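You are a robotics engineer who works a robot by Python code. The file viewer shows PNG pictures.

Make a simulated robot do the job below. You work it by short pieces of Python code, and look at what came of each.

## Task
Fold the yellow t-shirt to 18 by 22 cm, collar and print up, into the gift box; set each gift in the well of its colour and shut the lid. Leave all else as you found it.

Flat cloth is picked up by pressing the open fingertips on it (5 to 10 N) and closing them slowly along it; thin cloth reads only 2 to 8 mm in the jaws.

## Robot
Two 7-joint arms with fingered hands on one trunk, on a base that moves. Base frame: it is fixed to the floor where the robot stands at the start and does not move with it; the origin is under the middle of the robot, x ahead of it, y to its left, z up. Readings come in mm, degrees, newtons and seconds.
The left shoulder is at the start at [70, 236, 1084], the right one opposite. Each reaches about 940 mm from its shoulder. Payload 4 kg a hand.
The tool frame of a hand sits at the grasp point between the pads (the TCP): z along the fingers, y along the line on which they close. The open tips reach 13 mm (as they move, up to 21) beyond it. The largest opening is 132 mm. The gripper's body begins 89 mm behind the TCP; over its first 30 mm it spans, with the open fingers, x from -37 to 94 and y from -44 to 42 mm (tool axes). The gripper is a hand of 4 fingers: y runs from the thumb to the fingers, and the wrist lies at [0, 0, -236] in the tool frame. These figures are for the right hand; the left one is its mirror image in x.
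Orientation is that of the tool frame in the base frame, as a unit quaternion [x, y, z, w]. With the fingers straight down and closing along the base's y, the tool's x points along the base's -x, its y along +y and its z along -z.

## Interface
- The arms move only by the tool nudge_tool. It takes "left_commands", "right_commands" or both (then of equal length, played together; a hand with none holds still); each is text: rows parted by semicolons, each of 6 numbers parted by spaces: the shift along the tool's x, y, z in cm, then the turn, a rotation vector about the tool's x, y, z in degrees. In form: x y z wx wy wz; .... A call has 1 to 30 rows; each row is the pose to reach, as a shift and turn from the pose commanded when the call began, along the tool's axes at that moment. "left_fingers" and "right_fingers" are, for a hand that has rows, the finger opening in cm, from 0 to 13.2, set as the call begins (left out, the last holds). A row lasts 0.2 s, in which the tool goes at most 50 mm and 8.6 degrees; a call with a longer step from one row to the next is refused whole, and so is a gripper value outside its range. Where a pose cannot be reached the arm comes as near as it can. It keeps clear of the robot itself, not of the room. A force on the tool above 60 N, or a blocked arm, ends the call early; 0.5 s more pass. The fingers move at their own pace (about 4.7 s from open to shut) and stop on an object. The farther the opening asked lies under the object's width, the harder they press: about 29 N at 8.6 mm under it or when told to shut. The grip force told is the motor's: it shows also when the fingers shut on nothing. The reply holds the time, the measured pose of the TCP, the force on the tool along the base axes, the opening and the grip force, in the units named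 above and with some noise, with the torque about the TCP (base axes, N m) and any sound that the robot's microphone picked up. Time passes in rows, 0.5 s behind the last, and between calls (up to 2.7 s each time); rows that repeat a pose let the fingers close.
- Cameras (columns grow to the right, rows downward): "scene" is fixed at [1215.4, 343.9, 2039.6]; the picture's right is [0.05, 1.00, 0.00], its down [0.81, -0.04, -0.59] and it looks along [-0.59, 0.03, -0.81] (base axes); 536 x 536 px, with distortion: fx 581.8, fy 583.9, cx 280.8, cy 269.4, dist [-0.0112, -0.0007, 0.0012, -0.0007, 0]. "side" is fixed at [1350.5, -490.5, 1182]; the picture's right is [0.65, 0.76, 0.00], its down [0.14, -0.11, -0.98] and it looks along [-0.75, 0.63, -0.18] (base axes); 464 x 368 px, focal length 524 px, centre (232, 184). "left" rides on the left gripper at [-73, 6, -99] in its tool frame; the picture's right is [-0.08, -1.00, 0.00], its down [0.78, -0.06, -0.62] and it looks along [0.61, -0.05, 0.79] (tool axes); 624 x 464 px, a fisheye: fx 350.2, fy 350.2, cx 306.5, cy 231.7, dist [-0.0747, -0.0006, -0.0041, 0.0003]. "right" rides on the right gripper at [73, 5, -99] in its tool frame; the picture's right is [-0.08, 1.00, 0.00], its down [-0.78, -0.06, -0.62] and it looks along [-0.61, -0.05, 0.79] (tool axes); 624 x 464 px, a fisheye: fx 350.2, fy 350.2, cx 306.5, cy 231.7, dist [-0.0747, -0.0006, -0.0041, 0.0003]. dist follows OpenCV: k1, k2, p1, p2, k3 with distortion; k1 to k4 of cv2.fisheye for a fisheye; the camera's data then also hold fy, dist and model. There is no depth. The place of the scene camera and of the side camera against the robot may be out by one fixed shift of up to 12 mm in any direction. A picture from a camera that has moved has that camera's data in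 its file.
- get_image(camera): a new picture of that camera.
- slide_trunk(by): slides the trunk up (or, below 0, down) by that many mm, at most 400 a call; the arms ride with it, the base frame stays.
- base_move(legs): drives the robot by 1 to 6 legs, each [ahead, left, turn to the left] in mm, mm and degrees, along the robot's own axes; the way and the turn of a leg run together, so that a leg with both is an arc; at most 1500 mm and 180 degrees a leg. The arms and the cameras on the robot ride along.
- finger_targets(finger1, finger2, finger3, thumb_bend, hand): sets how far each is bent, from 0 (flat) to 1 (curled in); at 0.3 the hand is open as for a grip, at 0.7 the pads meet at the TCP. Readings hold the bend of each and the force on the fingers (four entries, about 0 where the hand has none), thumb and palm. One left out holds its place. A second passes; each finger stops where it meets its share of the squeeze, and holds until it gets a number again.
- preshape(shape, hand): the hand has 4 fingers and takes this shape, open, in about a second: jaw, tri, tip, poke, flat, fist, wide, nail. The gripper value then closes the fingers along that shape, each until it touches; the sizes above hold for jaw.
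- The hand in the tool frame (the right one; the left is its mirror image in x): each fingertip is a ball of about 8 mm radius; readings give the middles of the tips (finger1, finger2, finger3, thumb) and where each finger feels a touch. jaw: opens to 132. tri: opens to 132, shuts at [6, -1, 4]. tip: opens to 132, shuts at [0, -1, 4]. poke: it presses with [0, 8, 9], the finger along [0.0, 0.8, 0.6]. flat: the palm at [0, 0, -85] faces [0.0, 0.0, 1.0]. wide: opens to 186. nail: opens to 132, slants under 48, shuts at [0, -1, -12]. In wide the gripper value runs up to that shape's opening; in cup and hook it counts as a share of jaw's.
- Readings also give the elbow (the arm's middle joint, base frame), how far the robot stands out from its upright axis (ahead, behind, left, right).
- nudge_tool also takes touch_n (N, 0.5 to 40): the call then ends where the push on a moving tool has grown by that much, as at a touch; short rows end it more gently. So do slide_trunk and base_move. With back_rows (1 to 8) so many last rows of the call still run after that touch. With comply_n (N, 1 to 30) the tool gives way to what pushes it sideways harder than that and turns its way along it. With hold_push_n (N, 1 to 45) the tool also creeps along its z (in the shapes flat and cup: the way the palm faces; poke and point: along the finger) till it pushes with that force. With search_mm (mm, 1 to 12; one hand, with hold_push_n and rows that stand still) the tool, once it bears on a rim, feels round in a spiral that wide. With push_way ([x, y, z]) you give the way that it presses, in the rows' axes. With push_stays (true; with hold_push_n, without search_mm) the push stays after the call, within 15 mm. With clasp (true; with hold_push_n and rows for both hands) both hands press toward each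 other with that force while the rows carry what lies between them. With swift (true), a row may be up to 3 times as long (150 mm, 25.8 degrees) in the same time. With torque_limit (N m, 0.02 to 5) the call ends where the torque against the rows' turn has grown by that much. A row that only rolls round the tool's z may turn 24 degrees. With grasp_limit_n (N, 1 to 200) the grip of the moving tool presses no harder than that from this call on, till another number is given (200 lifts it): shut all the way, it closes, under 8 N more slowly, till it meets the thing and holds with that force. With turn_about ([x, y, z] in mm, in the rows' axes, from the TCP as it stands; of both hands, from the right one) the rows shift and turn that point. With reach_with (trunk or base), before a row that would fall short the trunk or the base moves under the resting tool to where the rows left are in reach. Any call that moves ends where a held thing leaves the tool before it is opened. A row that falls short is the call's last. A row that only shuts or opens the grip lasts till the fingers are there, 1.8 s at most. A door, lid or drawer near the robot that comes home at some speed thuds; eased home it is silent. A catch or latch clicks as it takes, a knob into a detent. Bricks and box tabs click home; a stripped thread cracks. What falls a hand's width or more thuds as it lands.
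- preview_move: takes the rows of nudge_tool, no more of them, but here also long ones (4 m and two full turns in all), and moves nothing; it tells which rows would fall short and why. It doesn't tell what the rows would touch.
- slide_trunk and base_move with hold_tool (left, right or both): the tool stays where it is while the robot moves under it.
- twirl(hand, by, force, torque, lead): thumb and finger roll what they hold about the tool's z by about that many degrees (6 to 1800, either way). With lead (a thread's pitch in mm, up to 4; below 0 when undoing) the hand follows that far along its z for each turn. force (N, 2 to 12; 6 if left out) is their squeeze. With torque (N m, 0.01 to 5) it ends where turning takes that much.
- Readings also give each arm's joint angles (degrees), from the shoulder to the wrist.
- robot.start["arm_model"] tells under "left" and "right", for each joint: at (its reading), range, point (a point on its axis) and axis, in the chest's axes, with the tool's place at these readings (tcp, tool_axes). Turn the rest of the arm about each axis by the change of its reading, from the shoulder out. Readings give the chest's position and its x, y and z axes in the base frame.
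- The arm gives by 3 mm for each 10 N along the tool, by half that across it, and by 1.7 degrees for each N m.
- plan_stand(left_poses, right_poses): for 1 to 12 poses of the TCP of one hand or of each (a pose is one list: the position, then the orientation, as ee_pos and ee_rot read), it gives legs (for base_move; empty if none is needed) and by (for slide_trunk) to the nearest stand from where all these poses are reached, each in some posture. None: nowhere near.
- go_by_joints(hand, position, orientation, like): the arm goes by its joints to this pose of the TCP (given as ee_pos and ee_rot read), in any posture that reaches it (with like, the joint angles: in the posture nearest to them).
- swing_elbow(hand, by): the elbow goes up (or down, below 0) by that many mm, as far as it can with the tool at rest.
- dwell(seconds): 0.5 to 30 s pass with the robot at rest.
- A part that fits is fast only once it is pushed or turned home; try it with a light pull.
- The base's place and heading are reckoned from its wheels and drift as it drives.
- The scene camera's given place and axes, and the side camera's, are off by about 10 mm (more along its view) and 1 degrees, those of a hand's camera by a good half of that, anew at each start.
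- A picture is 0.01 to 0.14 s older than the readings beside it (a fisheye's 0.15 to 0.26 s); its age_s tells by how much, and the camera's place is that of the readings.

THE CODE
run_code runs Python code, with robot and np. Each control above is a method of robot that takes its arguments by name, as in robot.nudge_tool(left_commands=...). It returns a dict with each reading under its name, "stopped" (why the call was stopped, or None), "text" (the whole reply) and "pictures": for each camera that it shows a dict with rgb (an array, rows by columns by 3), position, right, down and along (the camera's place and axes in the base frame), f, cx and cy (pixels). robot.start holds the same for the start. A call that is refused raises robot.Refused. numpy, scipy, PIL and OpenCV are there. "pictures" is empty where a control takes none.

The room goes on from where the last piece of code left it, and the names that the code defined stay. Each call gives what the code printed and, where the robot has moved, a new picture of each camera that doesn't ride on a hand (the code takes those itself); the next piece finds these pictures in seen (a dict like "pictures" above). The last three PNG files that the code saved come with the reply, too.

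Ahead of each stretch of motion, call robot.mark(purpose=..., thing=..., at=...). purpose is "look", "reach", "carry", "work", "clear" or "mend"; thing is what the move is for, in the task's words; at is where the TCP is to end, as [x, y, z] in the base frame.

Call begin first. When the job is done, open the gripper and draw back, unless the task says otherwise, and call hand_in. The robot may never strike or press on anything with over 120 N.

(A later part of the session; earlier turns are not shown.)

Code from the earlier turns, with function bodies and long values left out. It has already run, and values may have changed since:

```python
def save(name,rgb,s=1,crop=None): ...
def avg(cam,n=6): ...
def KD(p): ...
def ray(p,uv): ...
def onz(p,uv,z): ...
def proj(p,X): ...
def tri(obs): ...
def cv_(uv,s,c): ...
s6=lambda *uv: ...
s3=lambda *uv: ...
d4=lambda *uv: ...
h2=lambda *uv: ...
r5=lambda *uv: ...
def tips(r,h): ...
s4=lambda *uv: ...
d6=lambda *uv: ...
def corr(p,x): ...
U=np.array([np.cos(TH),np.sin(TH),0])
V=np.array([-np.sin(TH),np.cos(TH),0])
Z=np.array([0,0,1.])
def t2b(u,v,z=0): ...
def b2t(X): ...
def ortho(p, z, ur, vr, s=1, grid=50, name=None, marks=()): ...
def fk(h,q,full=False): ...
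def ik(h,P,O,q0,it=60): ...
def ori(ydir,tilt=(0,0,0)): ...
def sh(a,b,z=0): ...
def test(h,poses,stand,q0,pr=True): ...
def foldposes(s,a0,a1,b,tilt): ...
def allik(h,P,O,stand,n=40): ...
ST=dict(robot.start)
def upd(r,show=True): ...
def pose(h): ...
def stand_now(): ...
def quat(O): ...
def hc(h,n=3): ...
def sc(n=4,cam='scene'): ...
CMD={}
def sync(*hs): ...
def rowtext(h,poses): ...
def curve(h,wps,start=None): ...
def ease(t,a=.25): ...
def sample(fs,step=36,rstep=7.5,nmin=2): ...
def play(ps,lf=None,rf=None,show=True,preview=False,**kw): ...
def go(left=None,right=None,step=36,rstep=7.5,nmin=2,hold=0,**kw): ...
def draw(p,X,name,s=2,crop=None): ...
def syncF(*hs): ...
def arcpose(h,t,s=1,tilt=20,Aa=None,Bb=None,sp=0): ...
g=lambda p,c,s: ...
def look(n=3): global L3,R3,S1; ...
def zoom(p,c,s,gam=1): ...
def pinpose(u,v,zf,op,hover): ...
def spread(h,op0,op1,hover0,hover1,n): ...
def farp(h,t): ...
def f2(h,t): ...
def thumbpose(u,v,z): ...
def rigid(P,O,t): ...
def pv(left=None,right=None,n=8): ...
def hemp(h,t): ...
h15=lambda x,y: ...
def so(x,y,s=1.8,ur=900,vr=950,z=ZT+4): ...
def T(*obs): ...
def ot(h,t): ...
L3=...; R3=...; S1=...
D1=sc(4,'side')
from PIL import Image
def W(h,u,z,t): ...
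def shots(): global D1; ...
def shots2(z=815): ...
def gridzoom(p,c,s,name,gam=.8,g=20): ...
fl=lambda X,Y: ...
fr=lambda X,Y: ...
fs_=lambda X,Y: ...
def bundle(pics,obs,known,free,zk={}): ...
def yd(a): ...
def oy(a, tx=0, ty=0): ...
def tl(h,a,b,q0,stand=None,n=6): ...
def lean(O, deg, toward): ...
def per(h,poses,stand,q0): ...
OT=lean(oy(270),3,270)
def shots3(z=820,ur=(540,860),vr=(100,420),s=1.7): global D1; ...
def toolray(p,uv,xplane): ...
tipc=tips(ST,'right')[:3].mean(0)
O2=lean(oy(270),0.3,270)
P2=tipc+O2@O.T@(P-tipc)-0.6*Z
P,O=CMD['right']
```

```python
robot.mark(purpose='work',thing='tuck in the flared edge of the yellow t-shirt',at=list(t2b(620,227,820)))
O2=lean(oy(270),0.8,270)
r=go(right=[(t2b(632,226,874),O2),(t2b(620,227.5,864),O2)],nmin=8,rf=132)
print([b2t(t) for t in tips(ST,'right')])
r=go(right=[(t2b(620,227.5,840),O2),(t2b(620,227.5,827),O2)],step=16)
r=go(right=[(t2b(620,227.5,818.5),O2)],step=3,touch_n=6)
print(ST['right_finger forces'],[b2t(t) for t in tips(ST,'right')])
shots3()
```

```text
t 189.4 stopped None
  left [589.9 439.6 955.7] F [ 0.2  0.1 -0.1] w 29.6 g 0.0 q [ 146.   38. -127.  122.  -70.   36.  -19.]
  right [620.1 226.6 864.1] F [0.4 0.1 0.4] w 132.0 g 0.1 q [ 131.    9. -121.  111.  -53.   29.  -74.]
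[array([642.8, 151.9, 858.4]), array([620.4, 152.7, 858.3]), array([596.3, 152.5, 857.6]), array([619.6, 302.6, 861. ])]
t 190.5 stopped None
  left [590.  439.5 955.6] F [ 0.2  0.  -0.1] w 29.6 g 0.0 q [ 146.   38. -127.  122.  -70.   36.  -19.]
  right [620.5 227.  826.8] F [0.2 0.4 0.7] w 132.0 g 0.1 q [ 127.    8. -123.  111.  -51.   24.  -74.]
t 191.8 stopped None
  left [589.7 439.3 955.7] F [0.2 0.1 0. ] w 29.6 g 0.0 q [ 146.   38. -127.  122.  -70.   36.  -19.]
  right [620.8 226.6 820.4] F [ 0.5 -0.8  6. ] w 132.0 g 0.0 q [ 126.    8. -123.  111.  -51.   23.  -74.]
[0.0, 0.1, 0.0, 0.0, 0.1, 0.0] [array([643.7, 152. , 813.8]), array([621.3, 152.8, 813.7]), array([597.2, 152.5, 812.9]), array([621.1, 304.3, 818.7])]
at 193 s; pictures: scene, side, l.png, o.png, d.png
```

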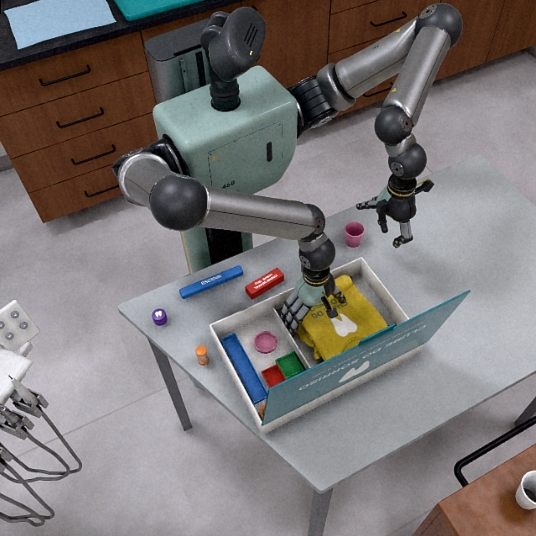

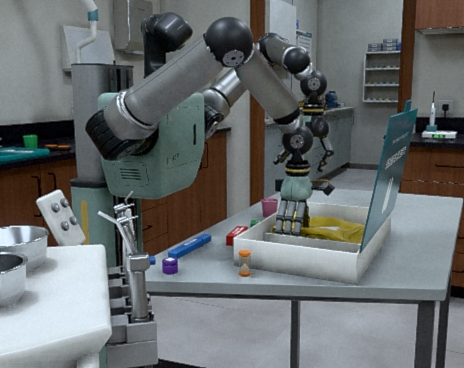

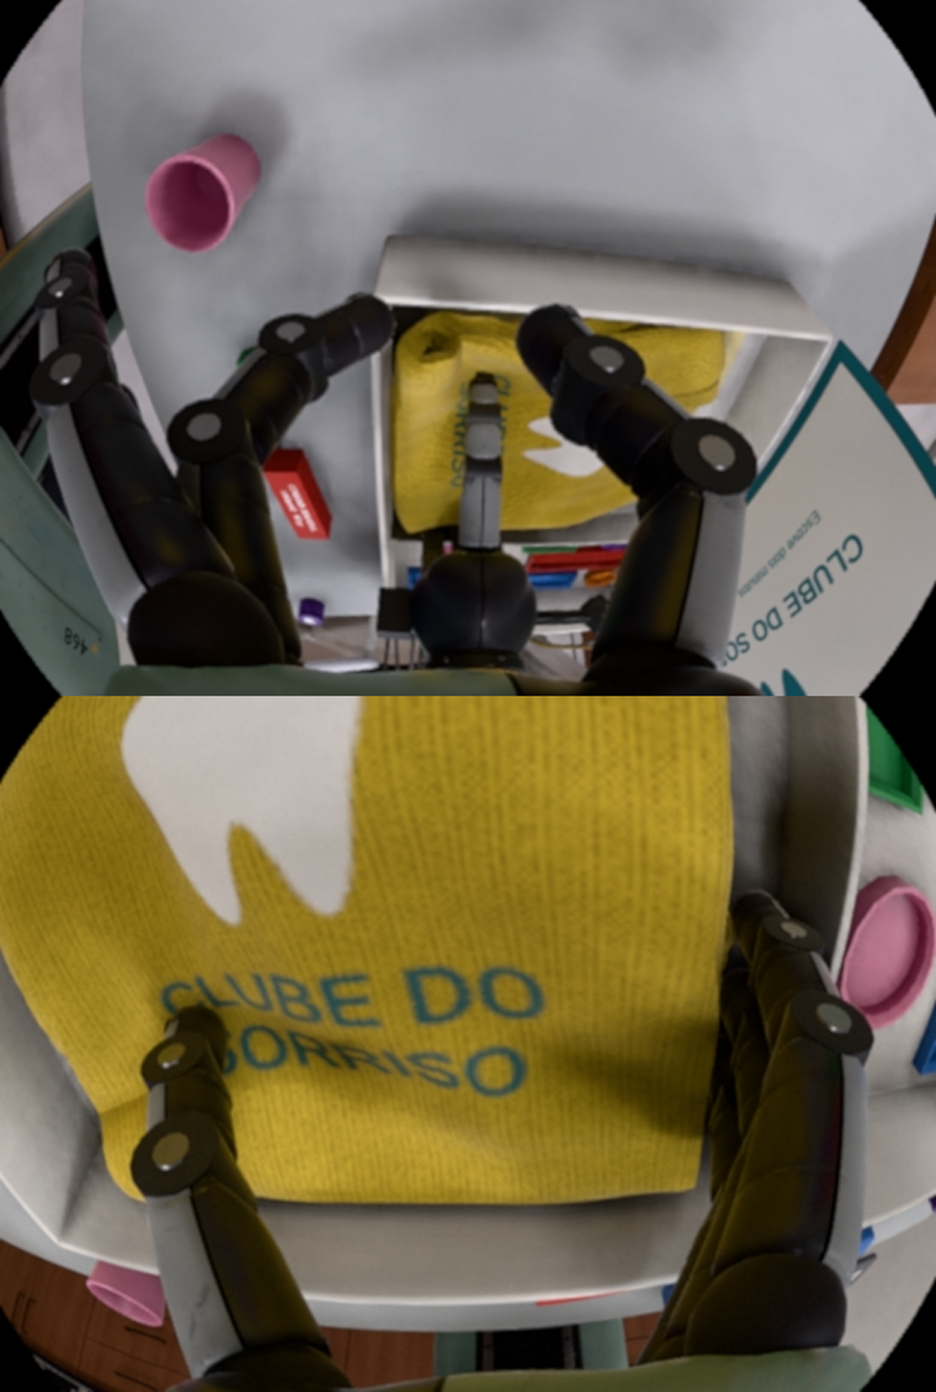

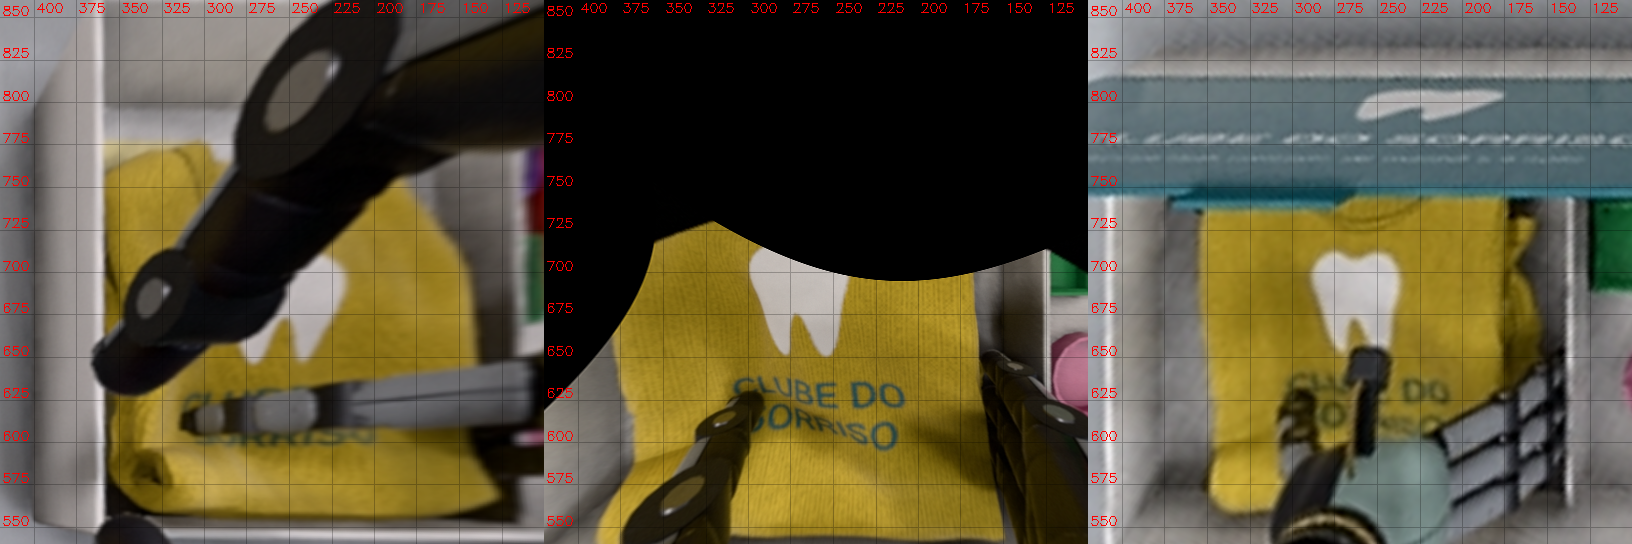

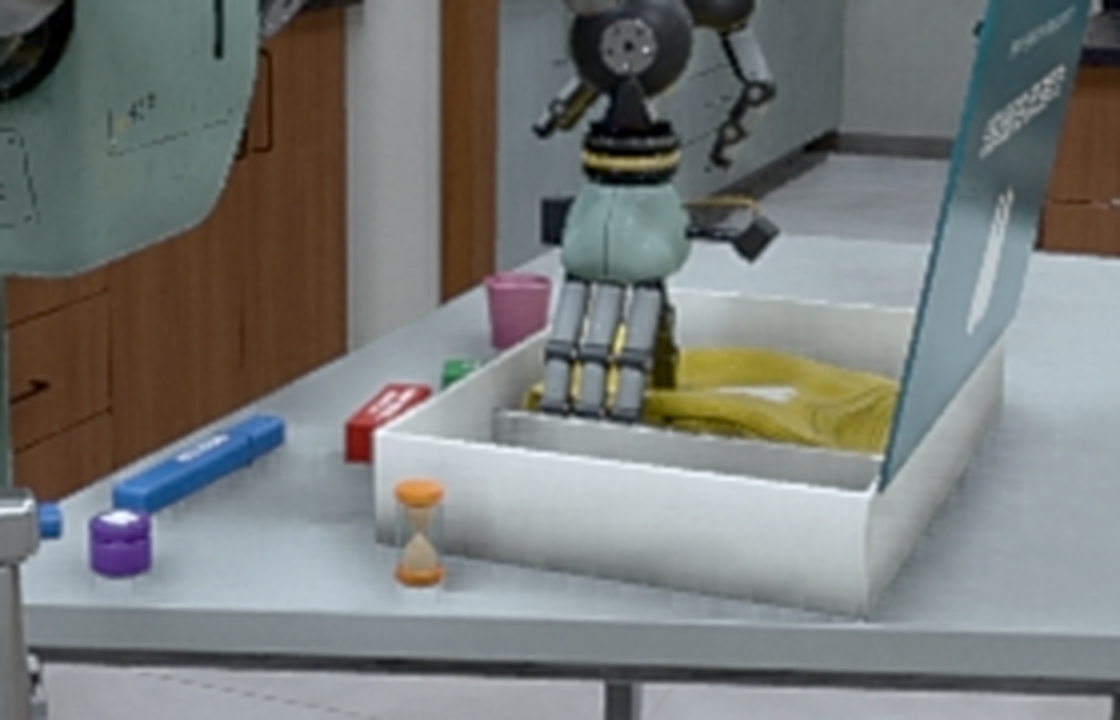

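```python
r=upd(robot.finger_targets(finger1=.53,finger2=.53,finger3=.52,hand='right'),False)
P,O=CMD['right']
r=play({'right':[(P,O)]*3+[(P+4*Z,O),(P+10*Z-4*V,O),(P+20*Z-11*V,O)]})
print(ST['right_bend'],[b2t(t) for t in tips(ST,'right')])
P,O=CMD['right']
r=go(right=[(P+20*Z-8*V,O),(t2b(612,195,905),oy(270)),(t2b(590,150,935),oy(270))],rf=132)
shots3()
ortho(S1,822,(540,780),(120,390),3.5,grid=25,name='s.png');
```

```text
t 196.0 stopped stopped in row 6 (right hand): the held thing left the tool; the commanded pose is now the measured one
  left [590.1 439.7 955.7] F [0.2 0.1 0. ] w 29.6 g 0.0 q [ 146.   38. -127.  122.  -70.   36.  -19.]
  right [620.  215.8 838.4] F [ 0.3  0.4 -0.3] w 100.0 g 0.0 q [ 128.   10. -123.  112.  -52.   25.  -74.]
[0.5, 0.53, 0.52, 0.32] [array([643.1, 176.5, 827.7]), array([620.6, 180.7, 828.9]), array([596.9, 178.6, 832.8]), array([620.2, 288.8, 834.3])]
t 197.5 stopped None
  left [590.  439.4 955.5] F [0.2 0.4 0.3] w 29.6 g 0.2 q [ 146.   38. -127.  121.  -70.   36.  -19.]
  right [590.  149.7 935.4] F [0.3 0.3 0. ] w 132.0 g 0.1 q [ 142.   22. -120.  122.  -58.   36.  -77.]
at 197 s; pictures: scene, side, o.png, d.png, s.png
```

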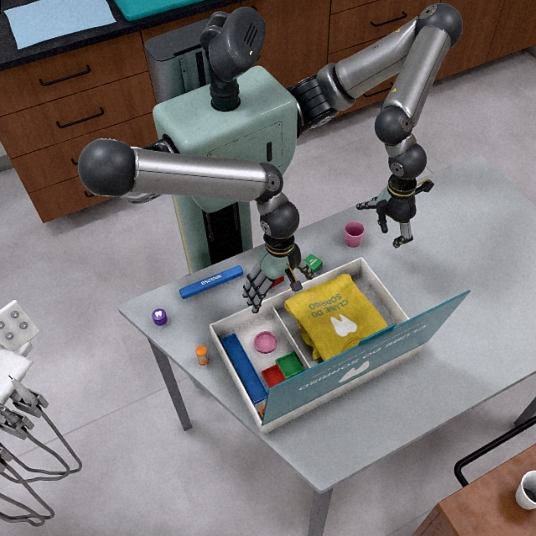

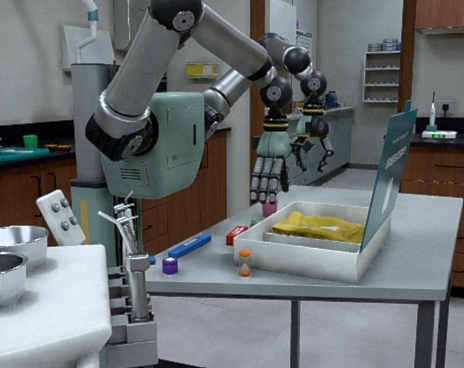

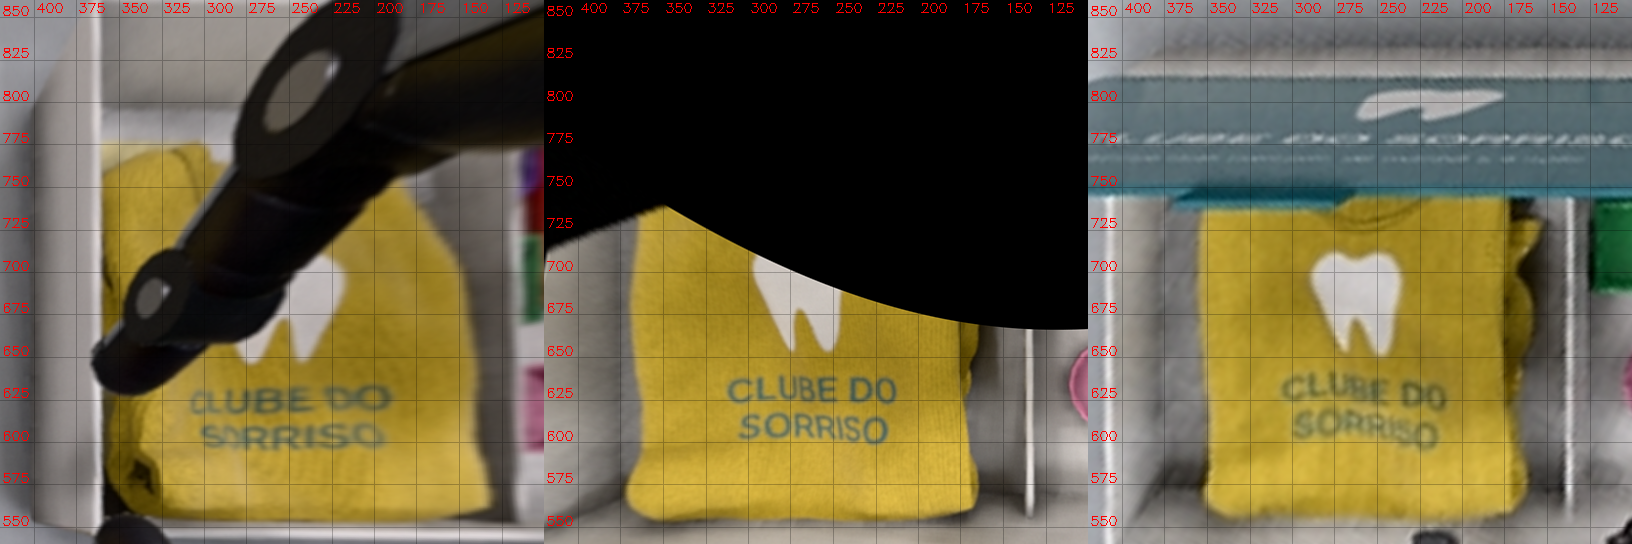

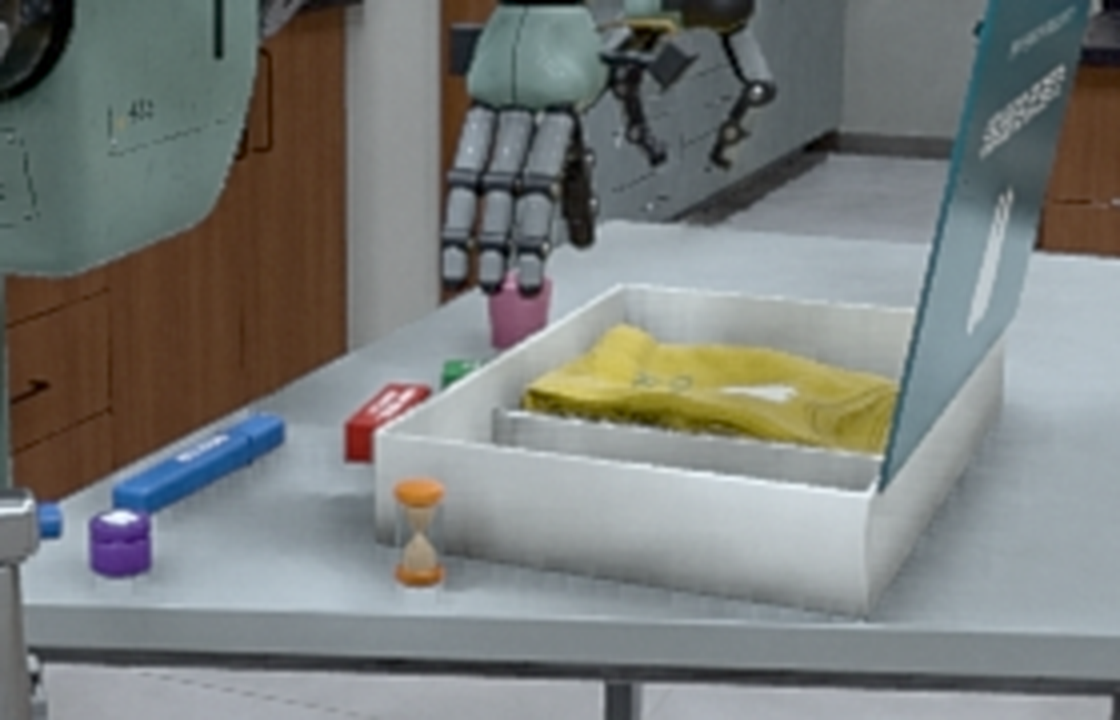

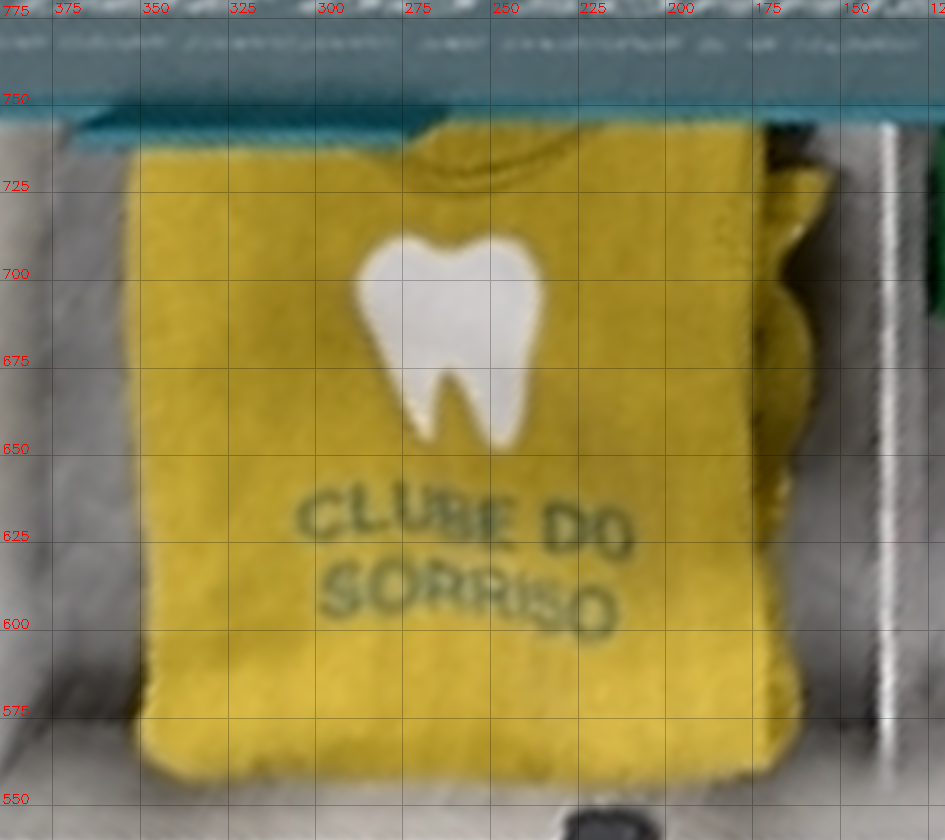

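```python
robot.mark(purpose='work',thing='tuck in the hem corner of the yellow t-shirt',at=list(t2b(708,229,820)))
r=go(right=[(t2b(660,205,905),oy(270)),(t2b(705,228,865),O2),(t2b(709,229,845),O2),(t2b(709,229,828),O2)],step=30)
r=go(right=[(t2b(709,229,818.5),O2)],step=3.3,touch_n=6)
print([b2t(t) for t in tips(ST,'right')])
shots3()
```

```text
t 199.8 stopped None
  left [589.7 439.7 955.7] F [0.3 0.3 0. ] w 29.6 g 0.1 q [ 146.   38. -127.  122.  -70.   36.  -19.]
  right [709.2 228.9 828.7] F [0.2 0.4 0.6] w 132.0 g 0.1 q [ 124.    4. -129.   93.  -51.   32.  -86.]
t 201.0 stopped None
  left [589.6 439.4 955.8] F [ 0.1  0.3 -0.1] w 29.6 g 0.1 q [ 146.   38. -127.  122.  -70.   36.  -19.]
  right [709.4 229.2 820.9] F [-0.3 -0.4  4.1] w 132.0 g 0.1 q [ 123.    4. -129.   93.  -51.   31.  -86.]
[array([731.8, 154.9, 814.1]), array([710.1, 155.5, 814.6]), array([686.2, 155.7, 814. ]), array([710.1, 305.7, 819.9])]
at 201 s; pictures: scene, side, l.png, o.png, d.png
```

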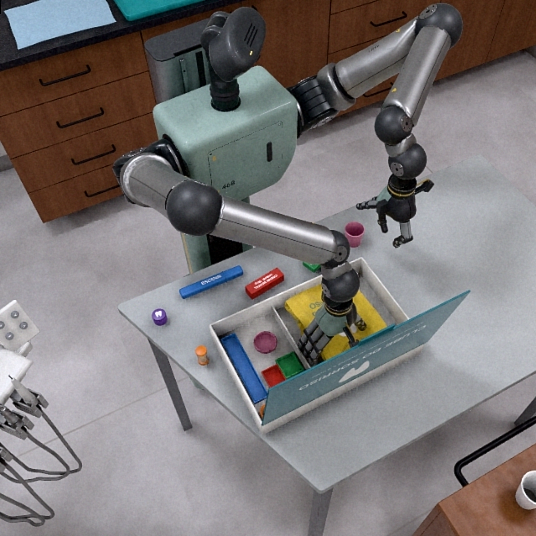

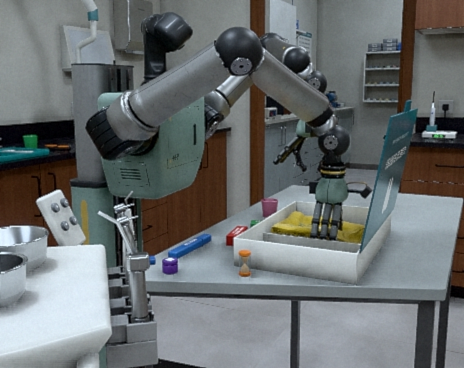

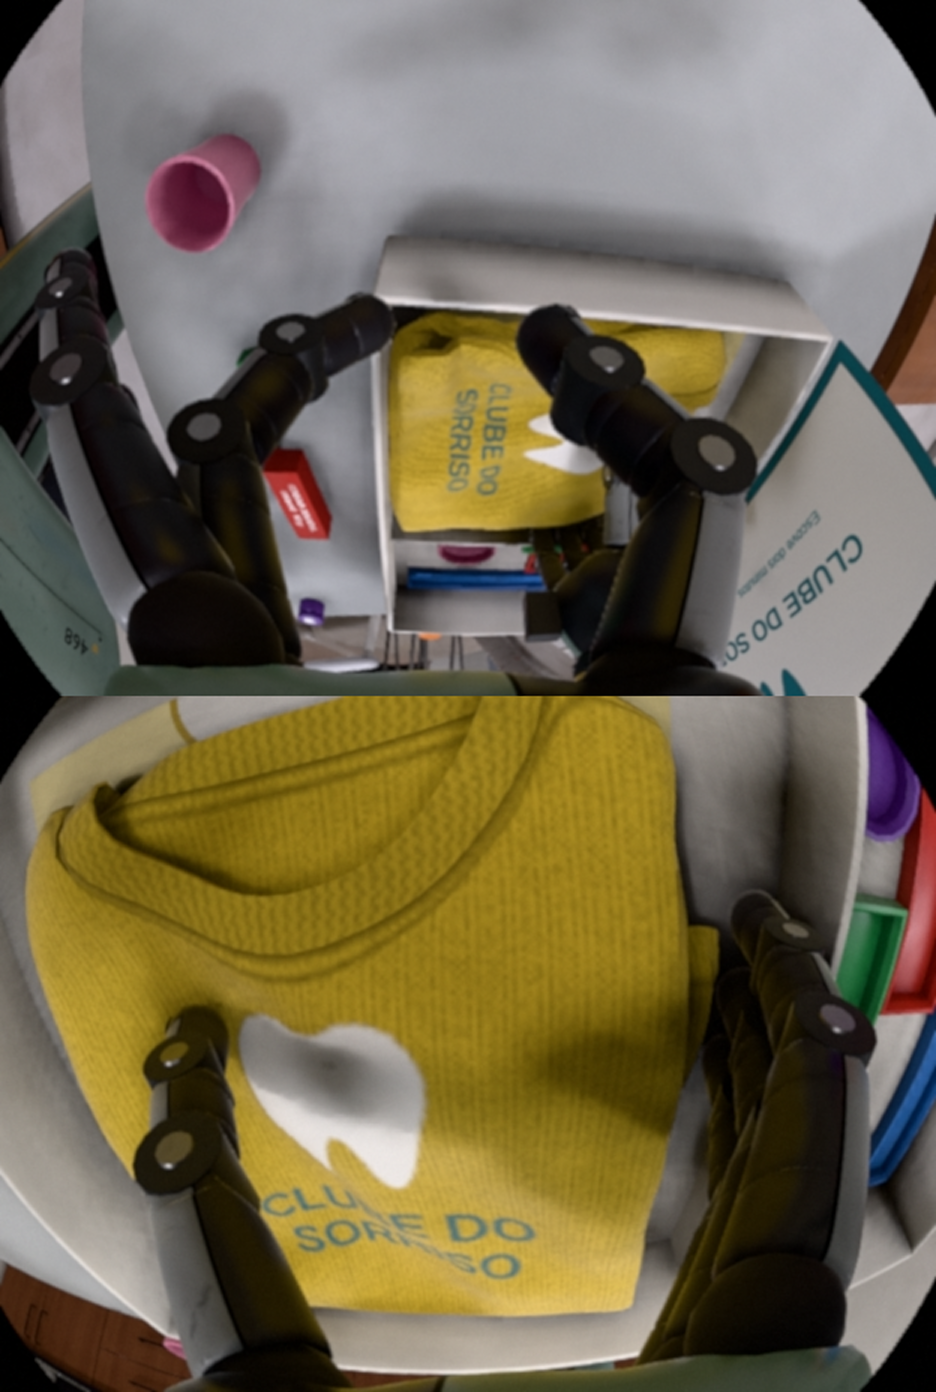

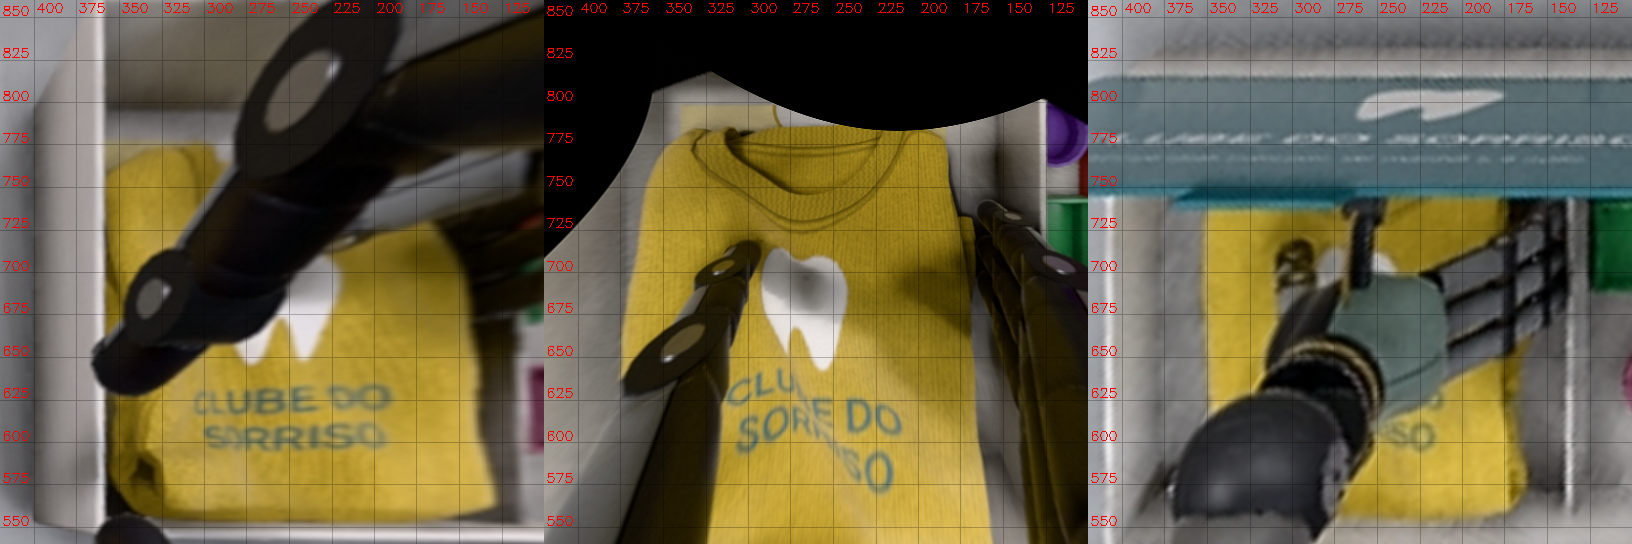

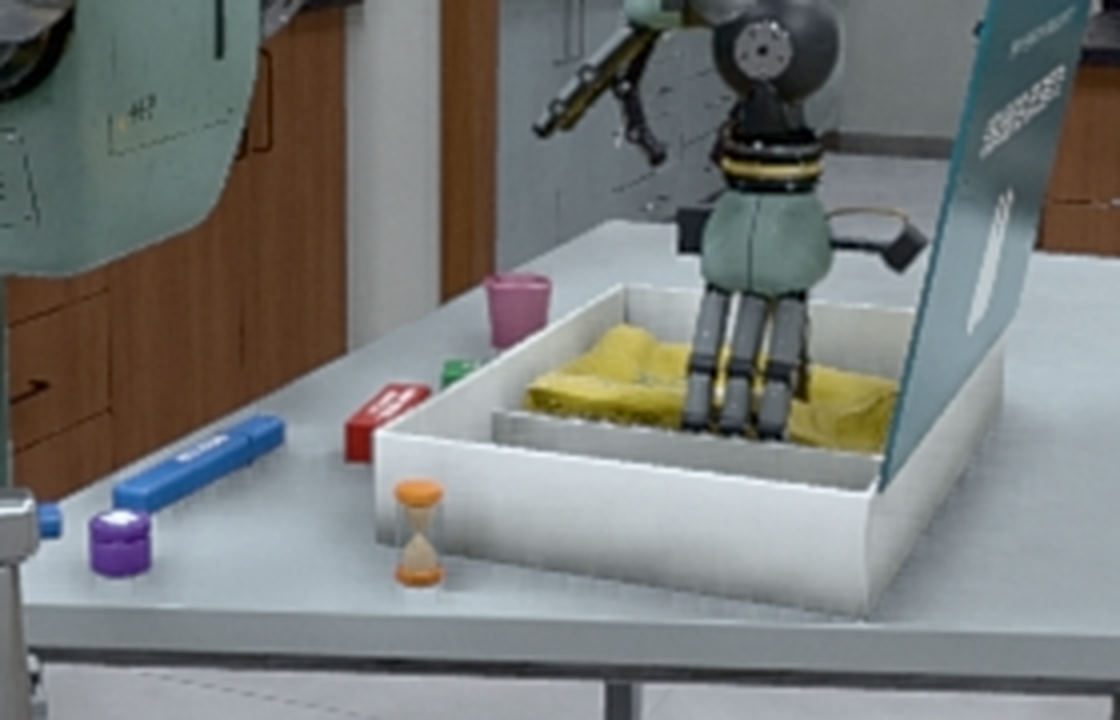

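```python
r=upd(robot.finger_targets(finger1=.53,finger2=.53,finger3=.53,hand='right'),False)
P,O=CMD['right']
r=play({'right':[(P,O)]*3+[(P+5*Z,O)]})
print(ST['right_bend'],[b2t(t) for t in tips(ST,'right')])
robot.mark(purpose='clear',thing='folded yellow t-shirt',at=list(t2b(640,130,935)))
r=go(right=[(P+18*Z-2*V,O),(P+45*Z-8*V,O),(t2b(690,195,905),oy(270)),(t2b(640,130,935),oy(270))],rf=132,step=30)
shots3()
ortho(S1,822,(540,780),(120,390),3.5,grid=25,name='s.png');
```

```text
t 203.5 stopped None
  left [590.  439.7 955.7] F [0.3 0.4 0. ] w 29.6 g 0.1 q [ 146.   38. -127.  122.  -70.   36.  -19.]
  right [708.9 228.6 823.4] F [ 0.1 -0.   0.5] w 95.2 g 0.0 q [ 123.    4. -129.   93.  -51.   31.  -86.]
[0.55, 0.53, 0.53, 0.32] [array([730.8, 196.3, 817.2]), array([708.8, 192.7, 818. ]), array([686.4, 192.6, 817.5]), array([708.9, 304.4, 821.8])]
t 205.7 stopped None
  left [590.  439.1 955.8] F [0.4 0.5 0. ] w 29.6 g 0.1 q [ 146.   38. -127.  121.  -70.   36.  -19.]
  right [640.1 129.1 935. ] F [ 0.4  0.1 -0.1] w 132.0 g 0.1 q [ 141.   22. -125.  114.  -59.   37.  -87.]
at 206 s; pictures: scene, side, o.png, d.png, s.png
```

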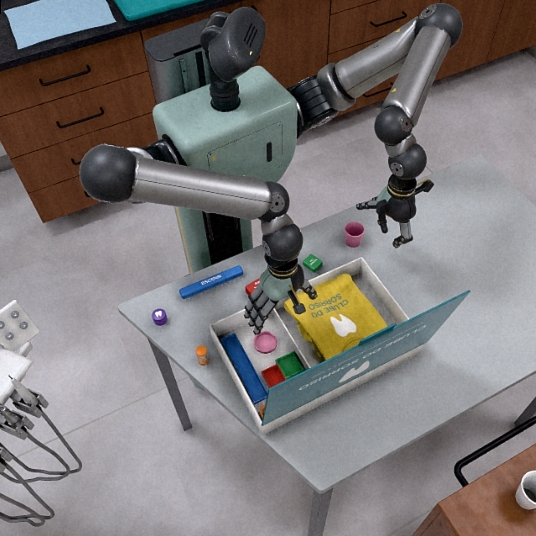

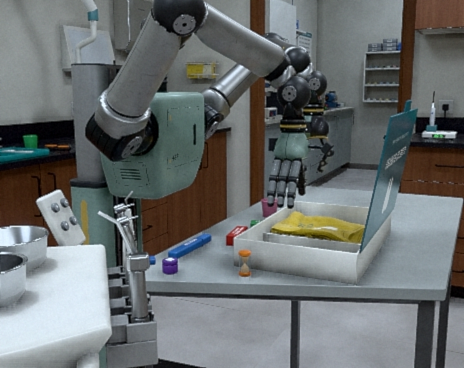

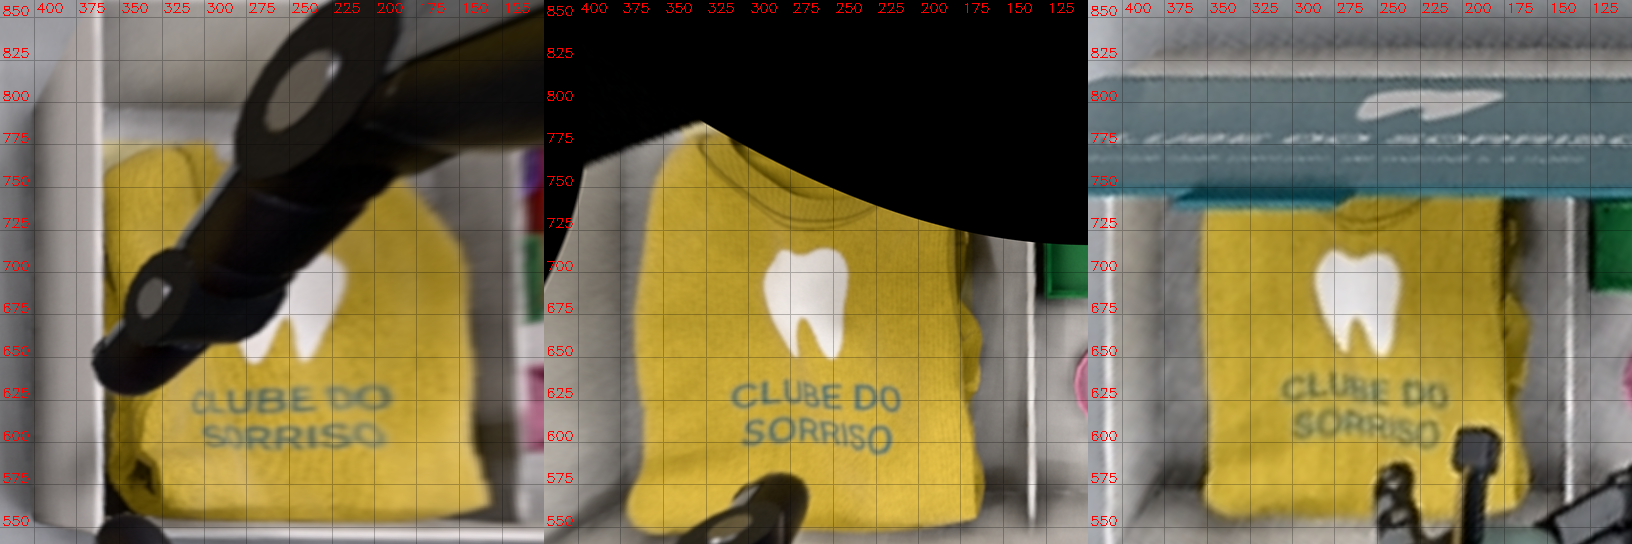

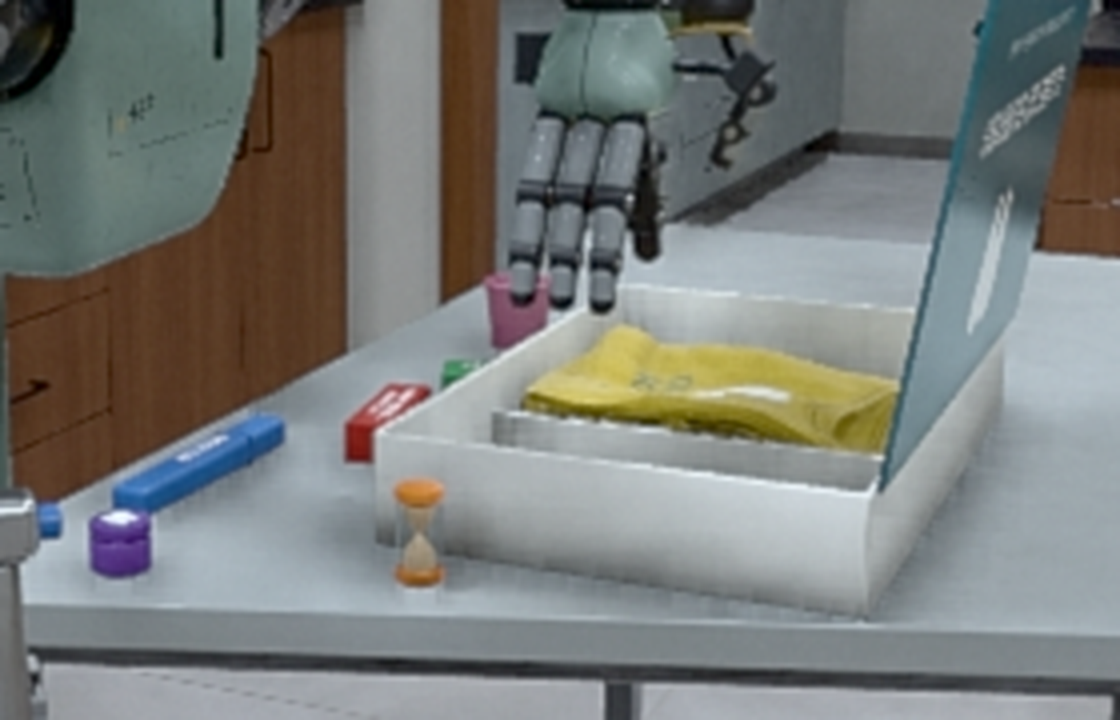

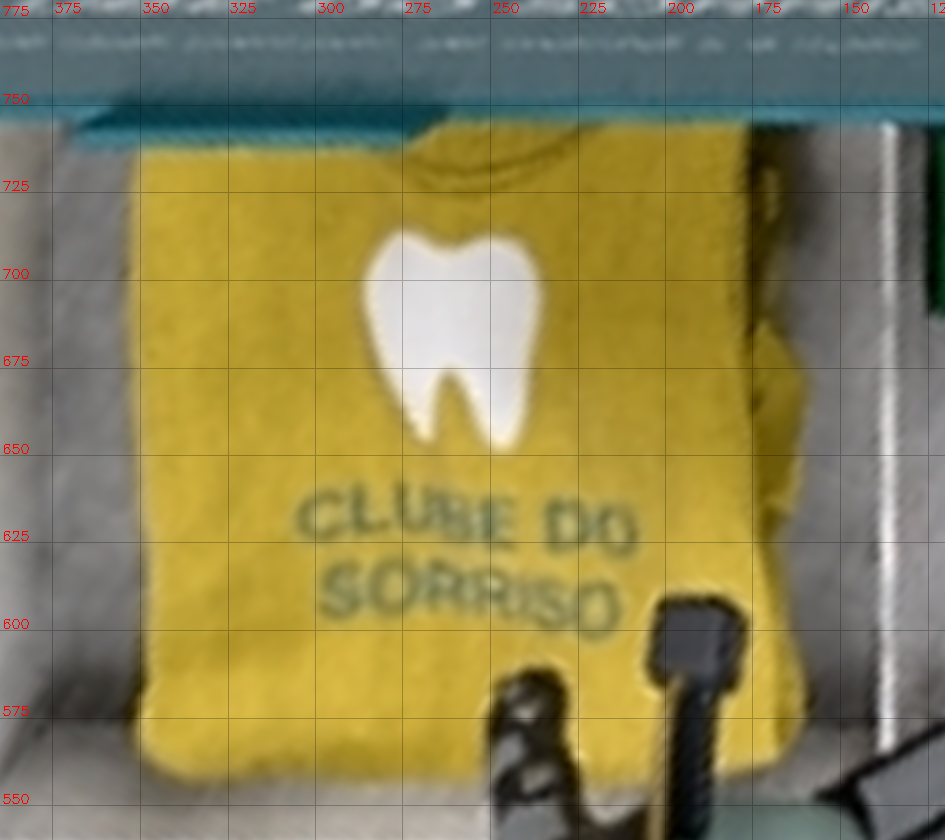

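```python
robot.mark(purpose='reach',thing='blue toothbrush case',at=list(t2b(415,42,870)))
r=upd(robot.slide_trunk(by=305,hold_tool='both')); sync()
print(stand_now(),b2t(ST['right_elbow']),b2t(ST['left_elbow']))
print(pv(right=[(t2b(520,80,925),oy(270)),(t2b(420,44,875),oy(270)),(t2b(415,42,812),oy(270))]))
look()
```

```text
t 210.8 stopped None
  left [590.  439.1 955.2] F [0.3 0.3 0.3] w 29.6 g 0.1 q [ 108.   32. -140.  116.  -48.   -3.  -19.]
  right [640.1 129.2 934.7] F [ 0.3 -0.1  0. ] w 132.0 g 0.1 q [ 105.   13. -140.  106.  -42.    3.  -87.]
(np.float64(168.3786355994104), np.float64(192.1423562718043), 5.199999999999999, 1390.6) [ 600.1  -61.6 1458. ] [ 499.1  630.2 1460.9]
every row is in reach
at 211 s; pictures: scene, side, l.png
```

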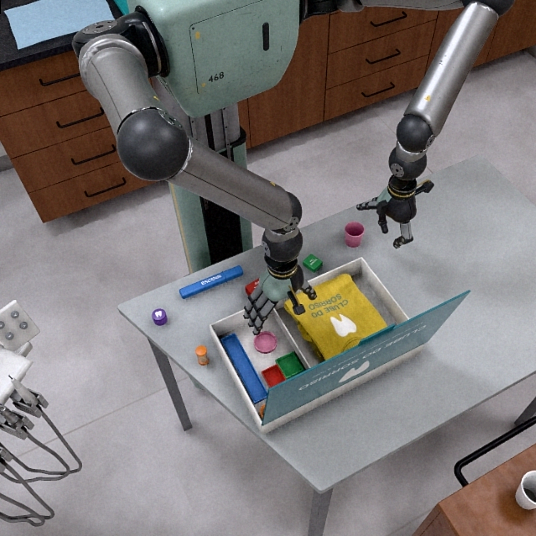

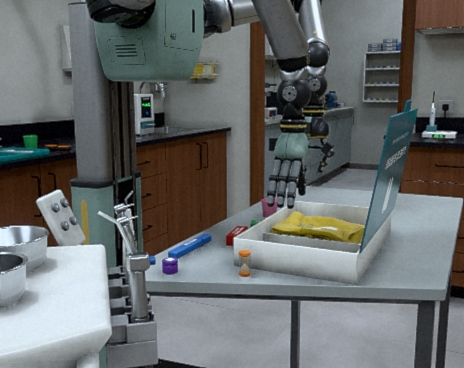

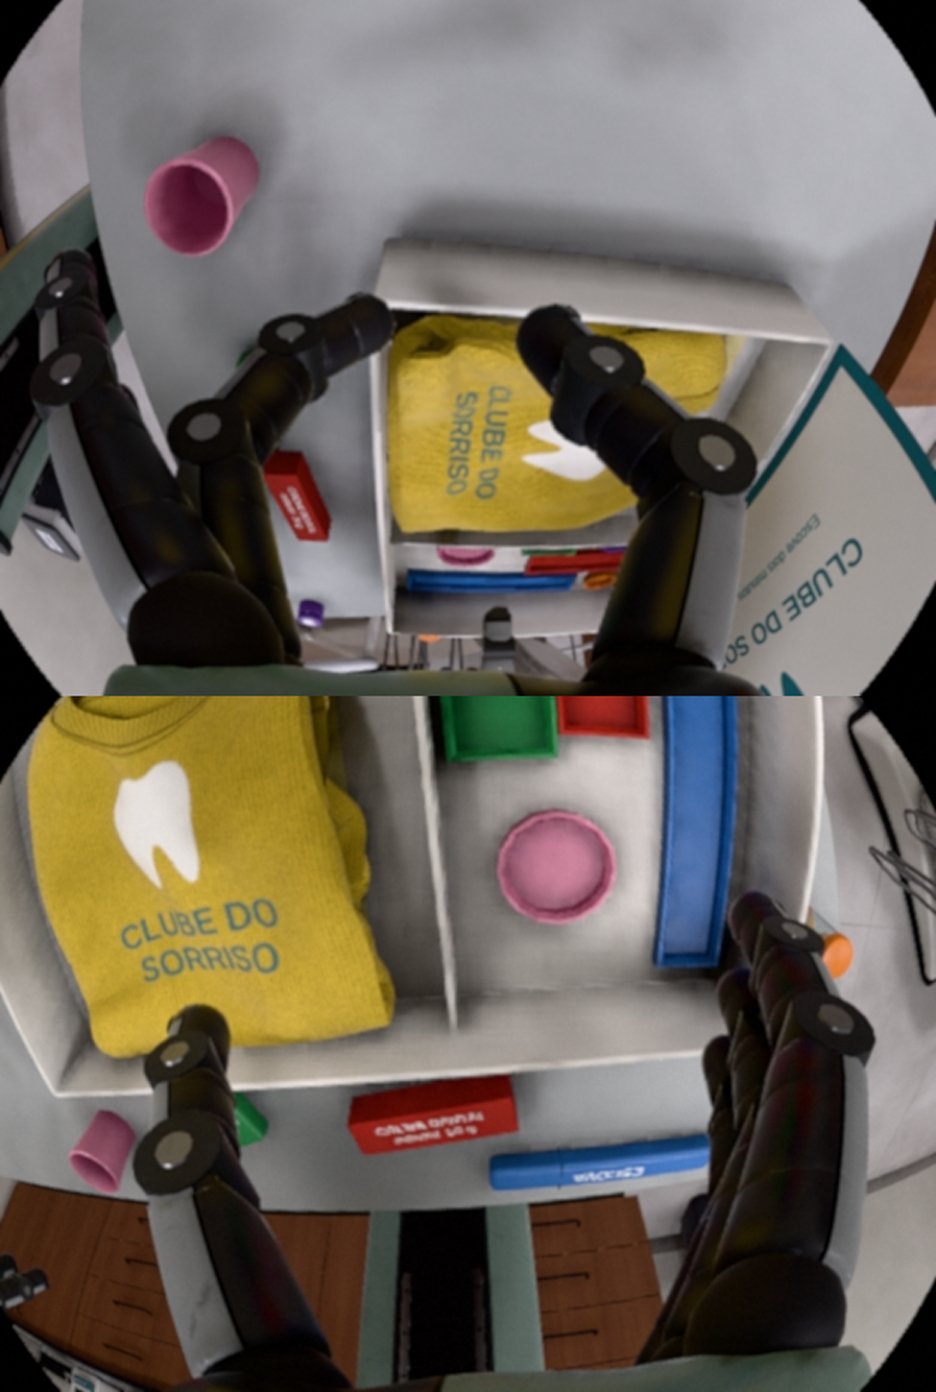

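```python
Rw0=R3
r=upd(robot.preshape(shape='wide',hand='right'))
print(ST['right_fingertips'],ST['right_bend'])
r=go(right=[(t2b(520,78,915),oy(270)),(t2b(425,44,862),oy(270))])
def shots4(h,z,ur,vr,s=3,g=10):
    global D1
    look(); D1=sc(4,'side'); p=R3 if h=='right' else L3
    a=ortho(p,z,ur,vr,s,grid=25); c=ortho(S1,z,ur,vr,s,grid=25)
    Image.fromarray(np.hstack([a,c]) if a.shape[1]<=a.shape[0]*1.3 else np.vstack([a,c])).save('o.png')
    Image.fromarray(zoom(D1,(140,130,420,310),4,.8)).save('d.png')
    gridzoom(p,(0,0,624,464),2,'l.png',gam=.85,g=40)
shots4('right',822,(370,470),(-80,160),5)
```

```text
t 211.7 stopped None
  left [590.  438.9 955.9] F [0.4 0.4 0.4] w 29.6 g 0.1 q [ 108.   33. -140.  116.  -48.   -3.  -19.]
  right [640.1 129.3 935.3] F [ 0.2 -0.1 -0.1] w 184.4 g 0.2 q [ 105.   13. -140.  106.  -42.    3.  -87.]
[[22.7, 102.1, -12.5], [0.2, 101.1, -12.3], [-23.3, 102.1, -11.7], [0.3, -101.1, -14.9]] [0.02, 0.04, 0.03, 0.0]
t 214.1 stopped None
  left [590.1 438.6 956.2] F [0.4 0.1 0.3] w 29.6 g 0.0 q [ 108.   33. -140.  116.  -48.   -2.  -19.]
  right [425.4  42.8 861.7] F [ 0.6  0.1 -0.4] w 185.2 g 0.1 q [  73.   36. -126.  131.  -61.  -40.  -87.]
at 214 s; pictures: scene, side, o.png, d.png, l.png
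```

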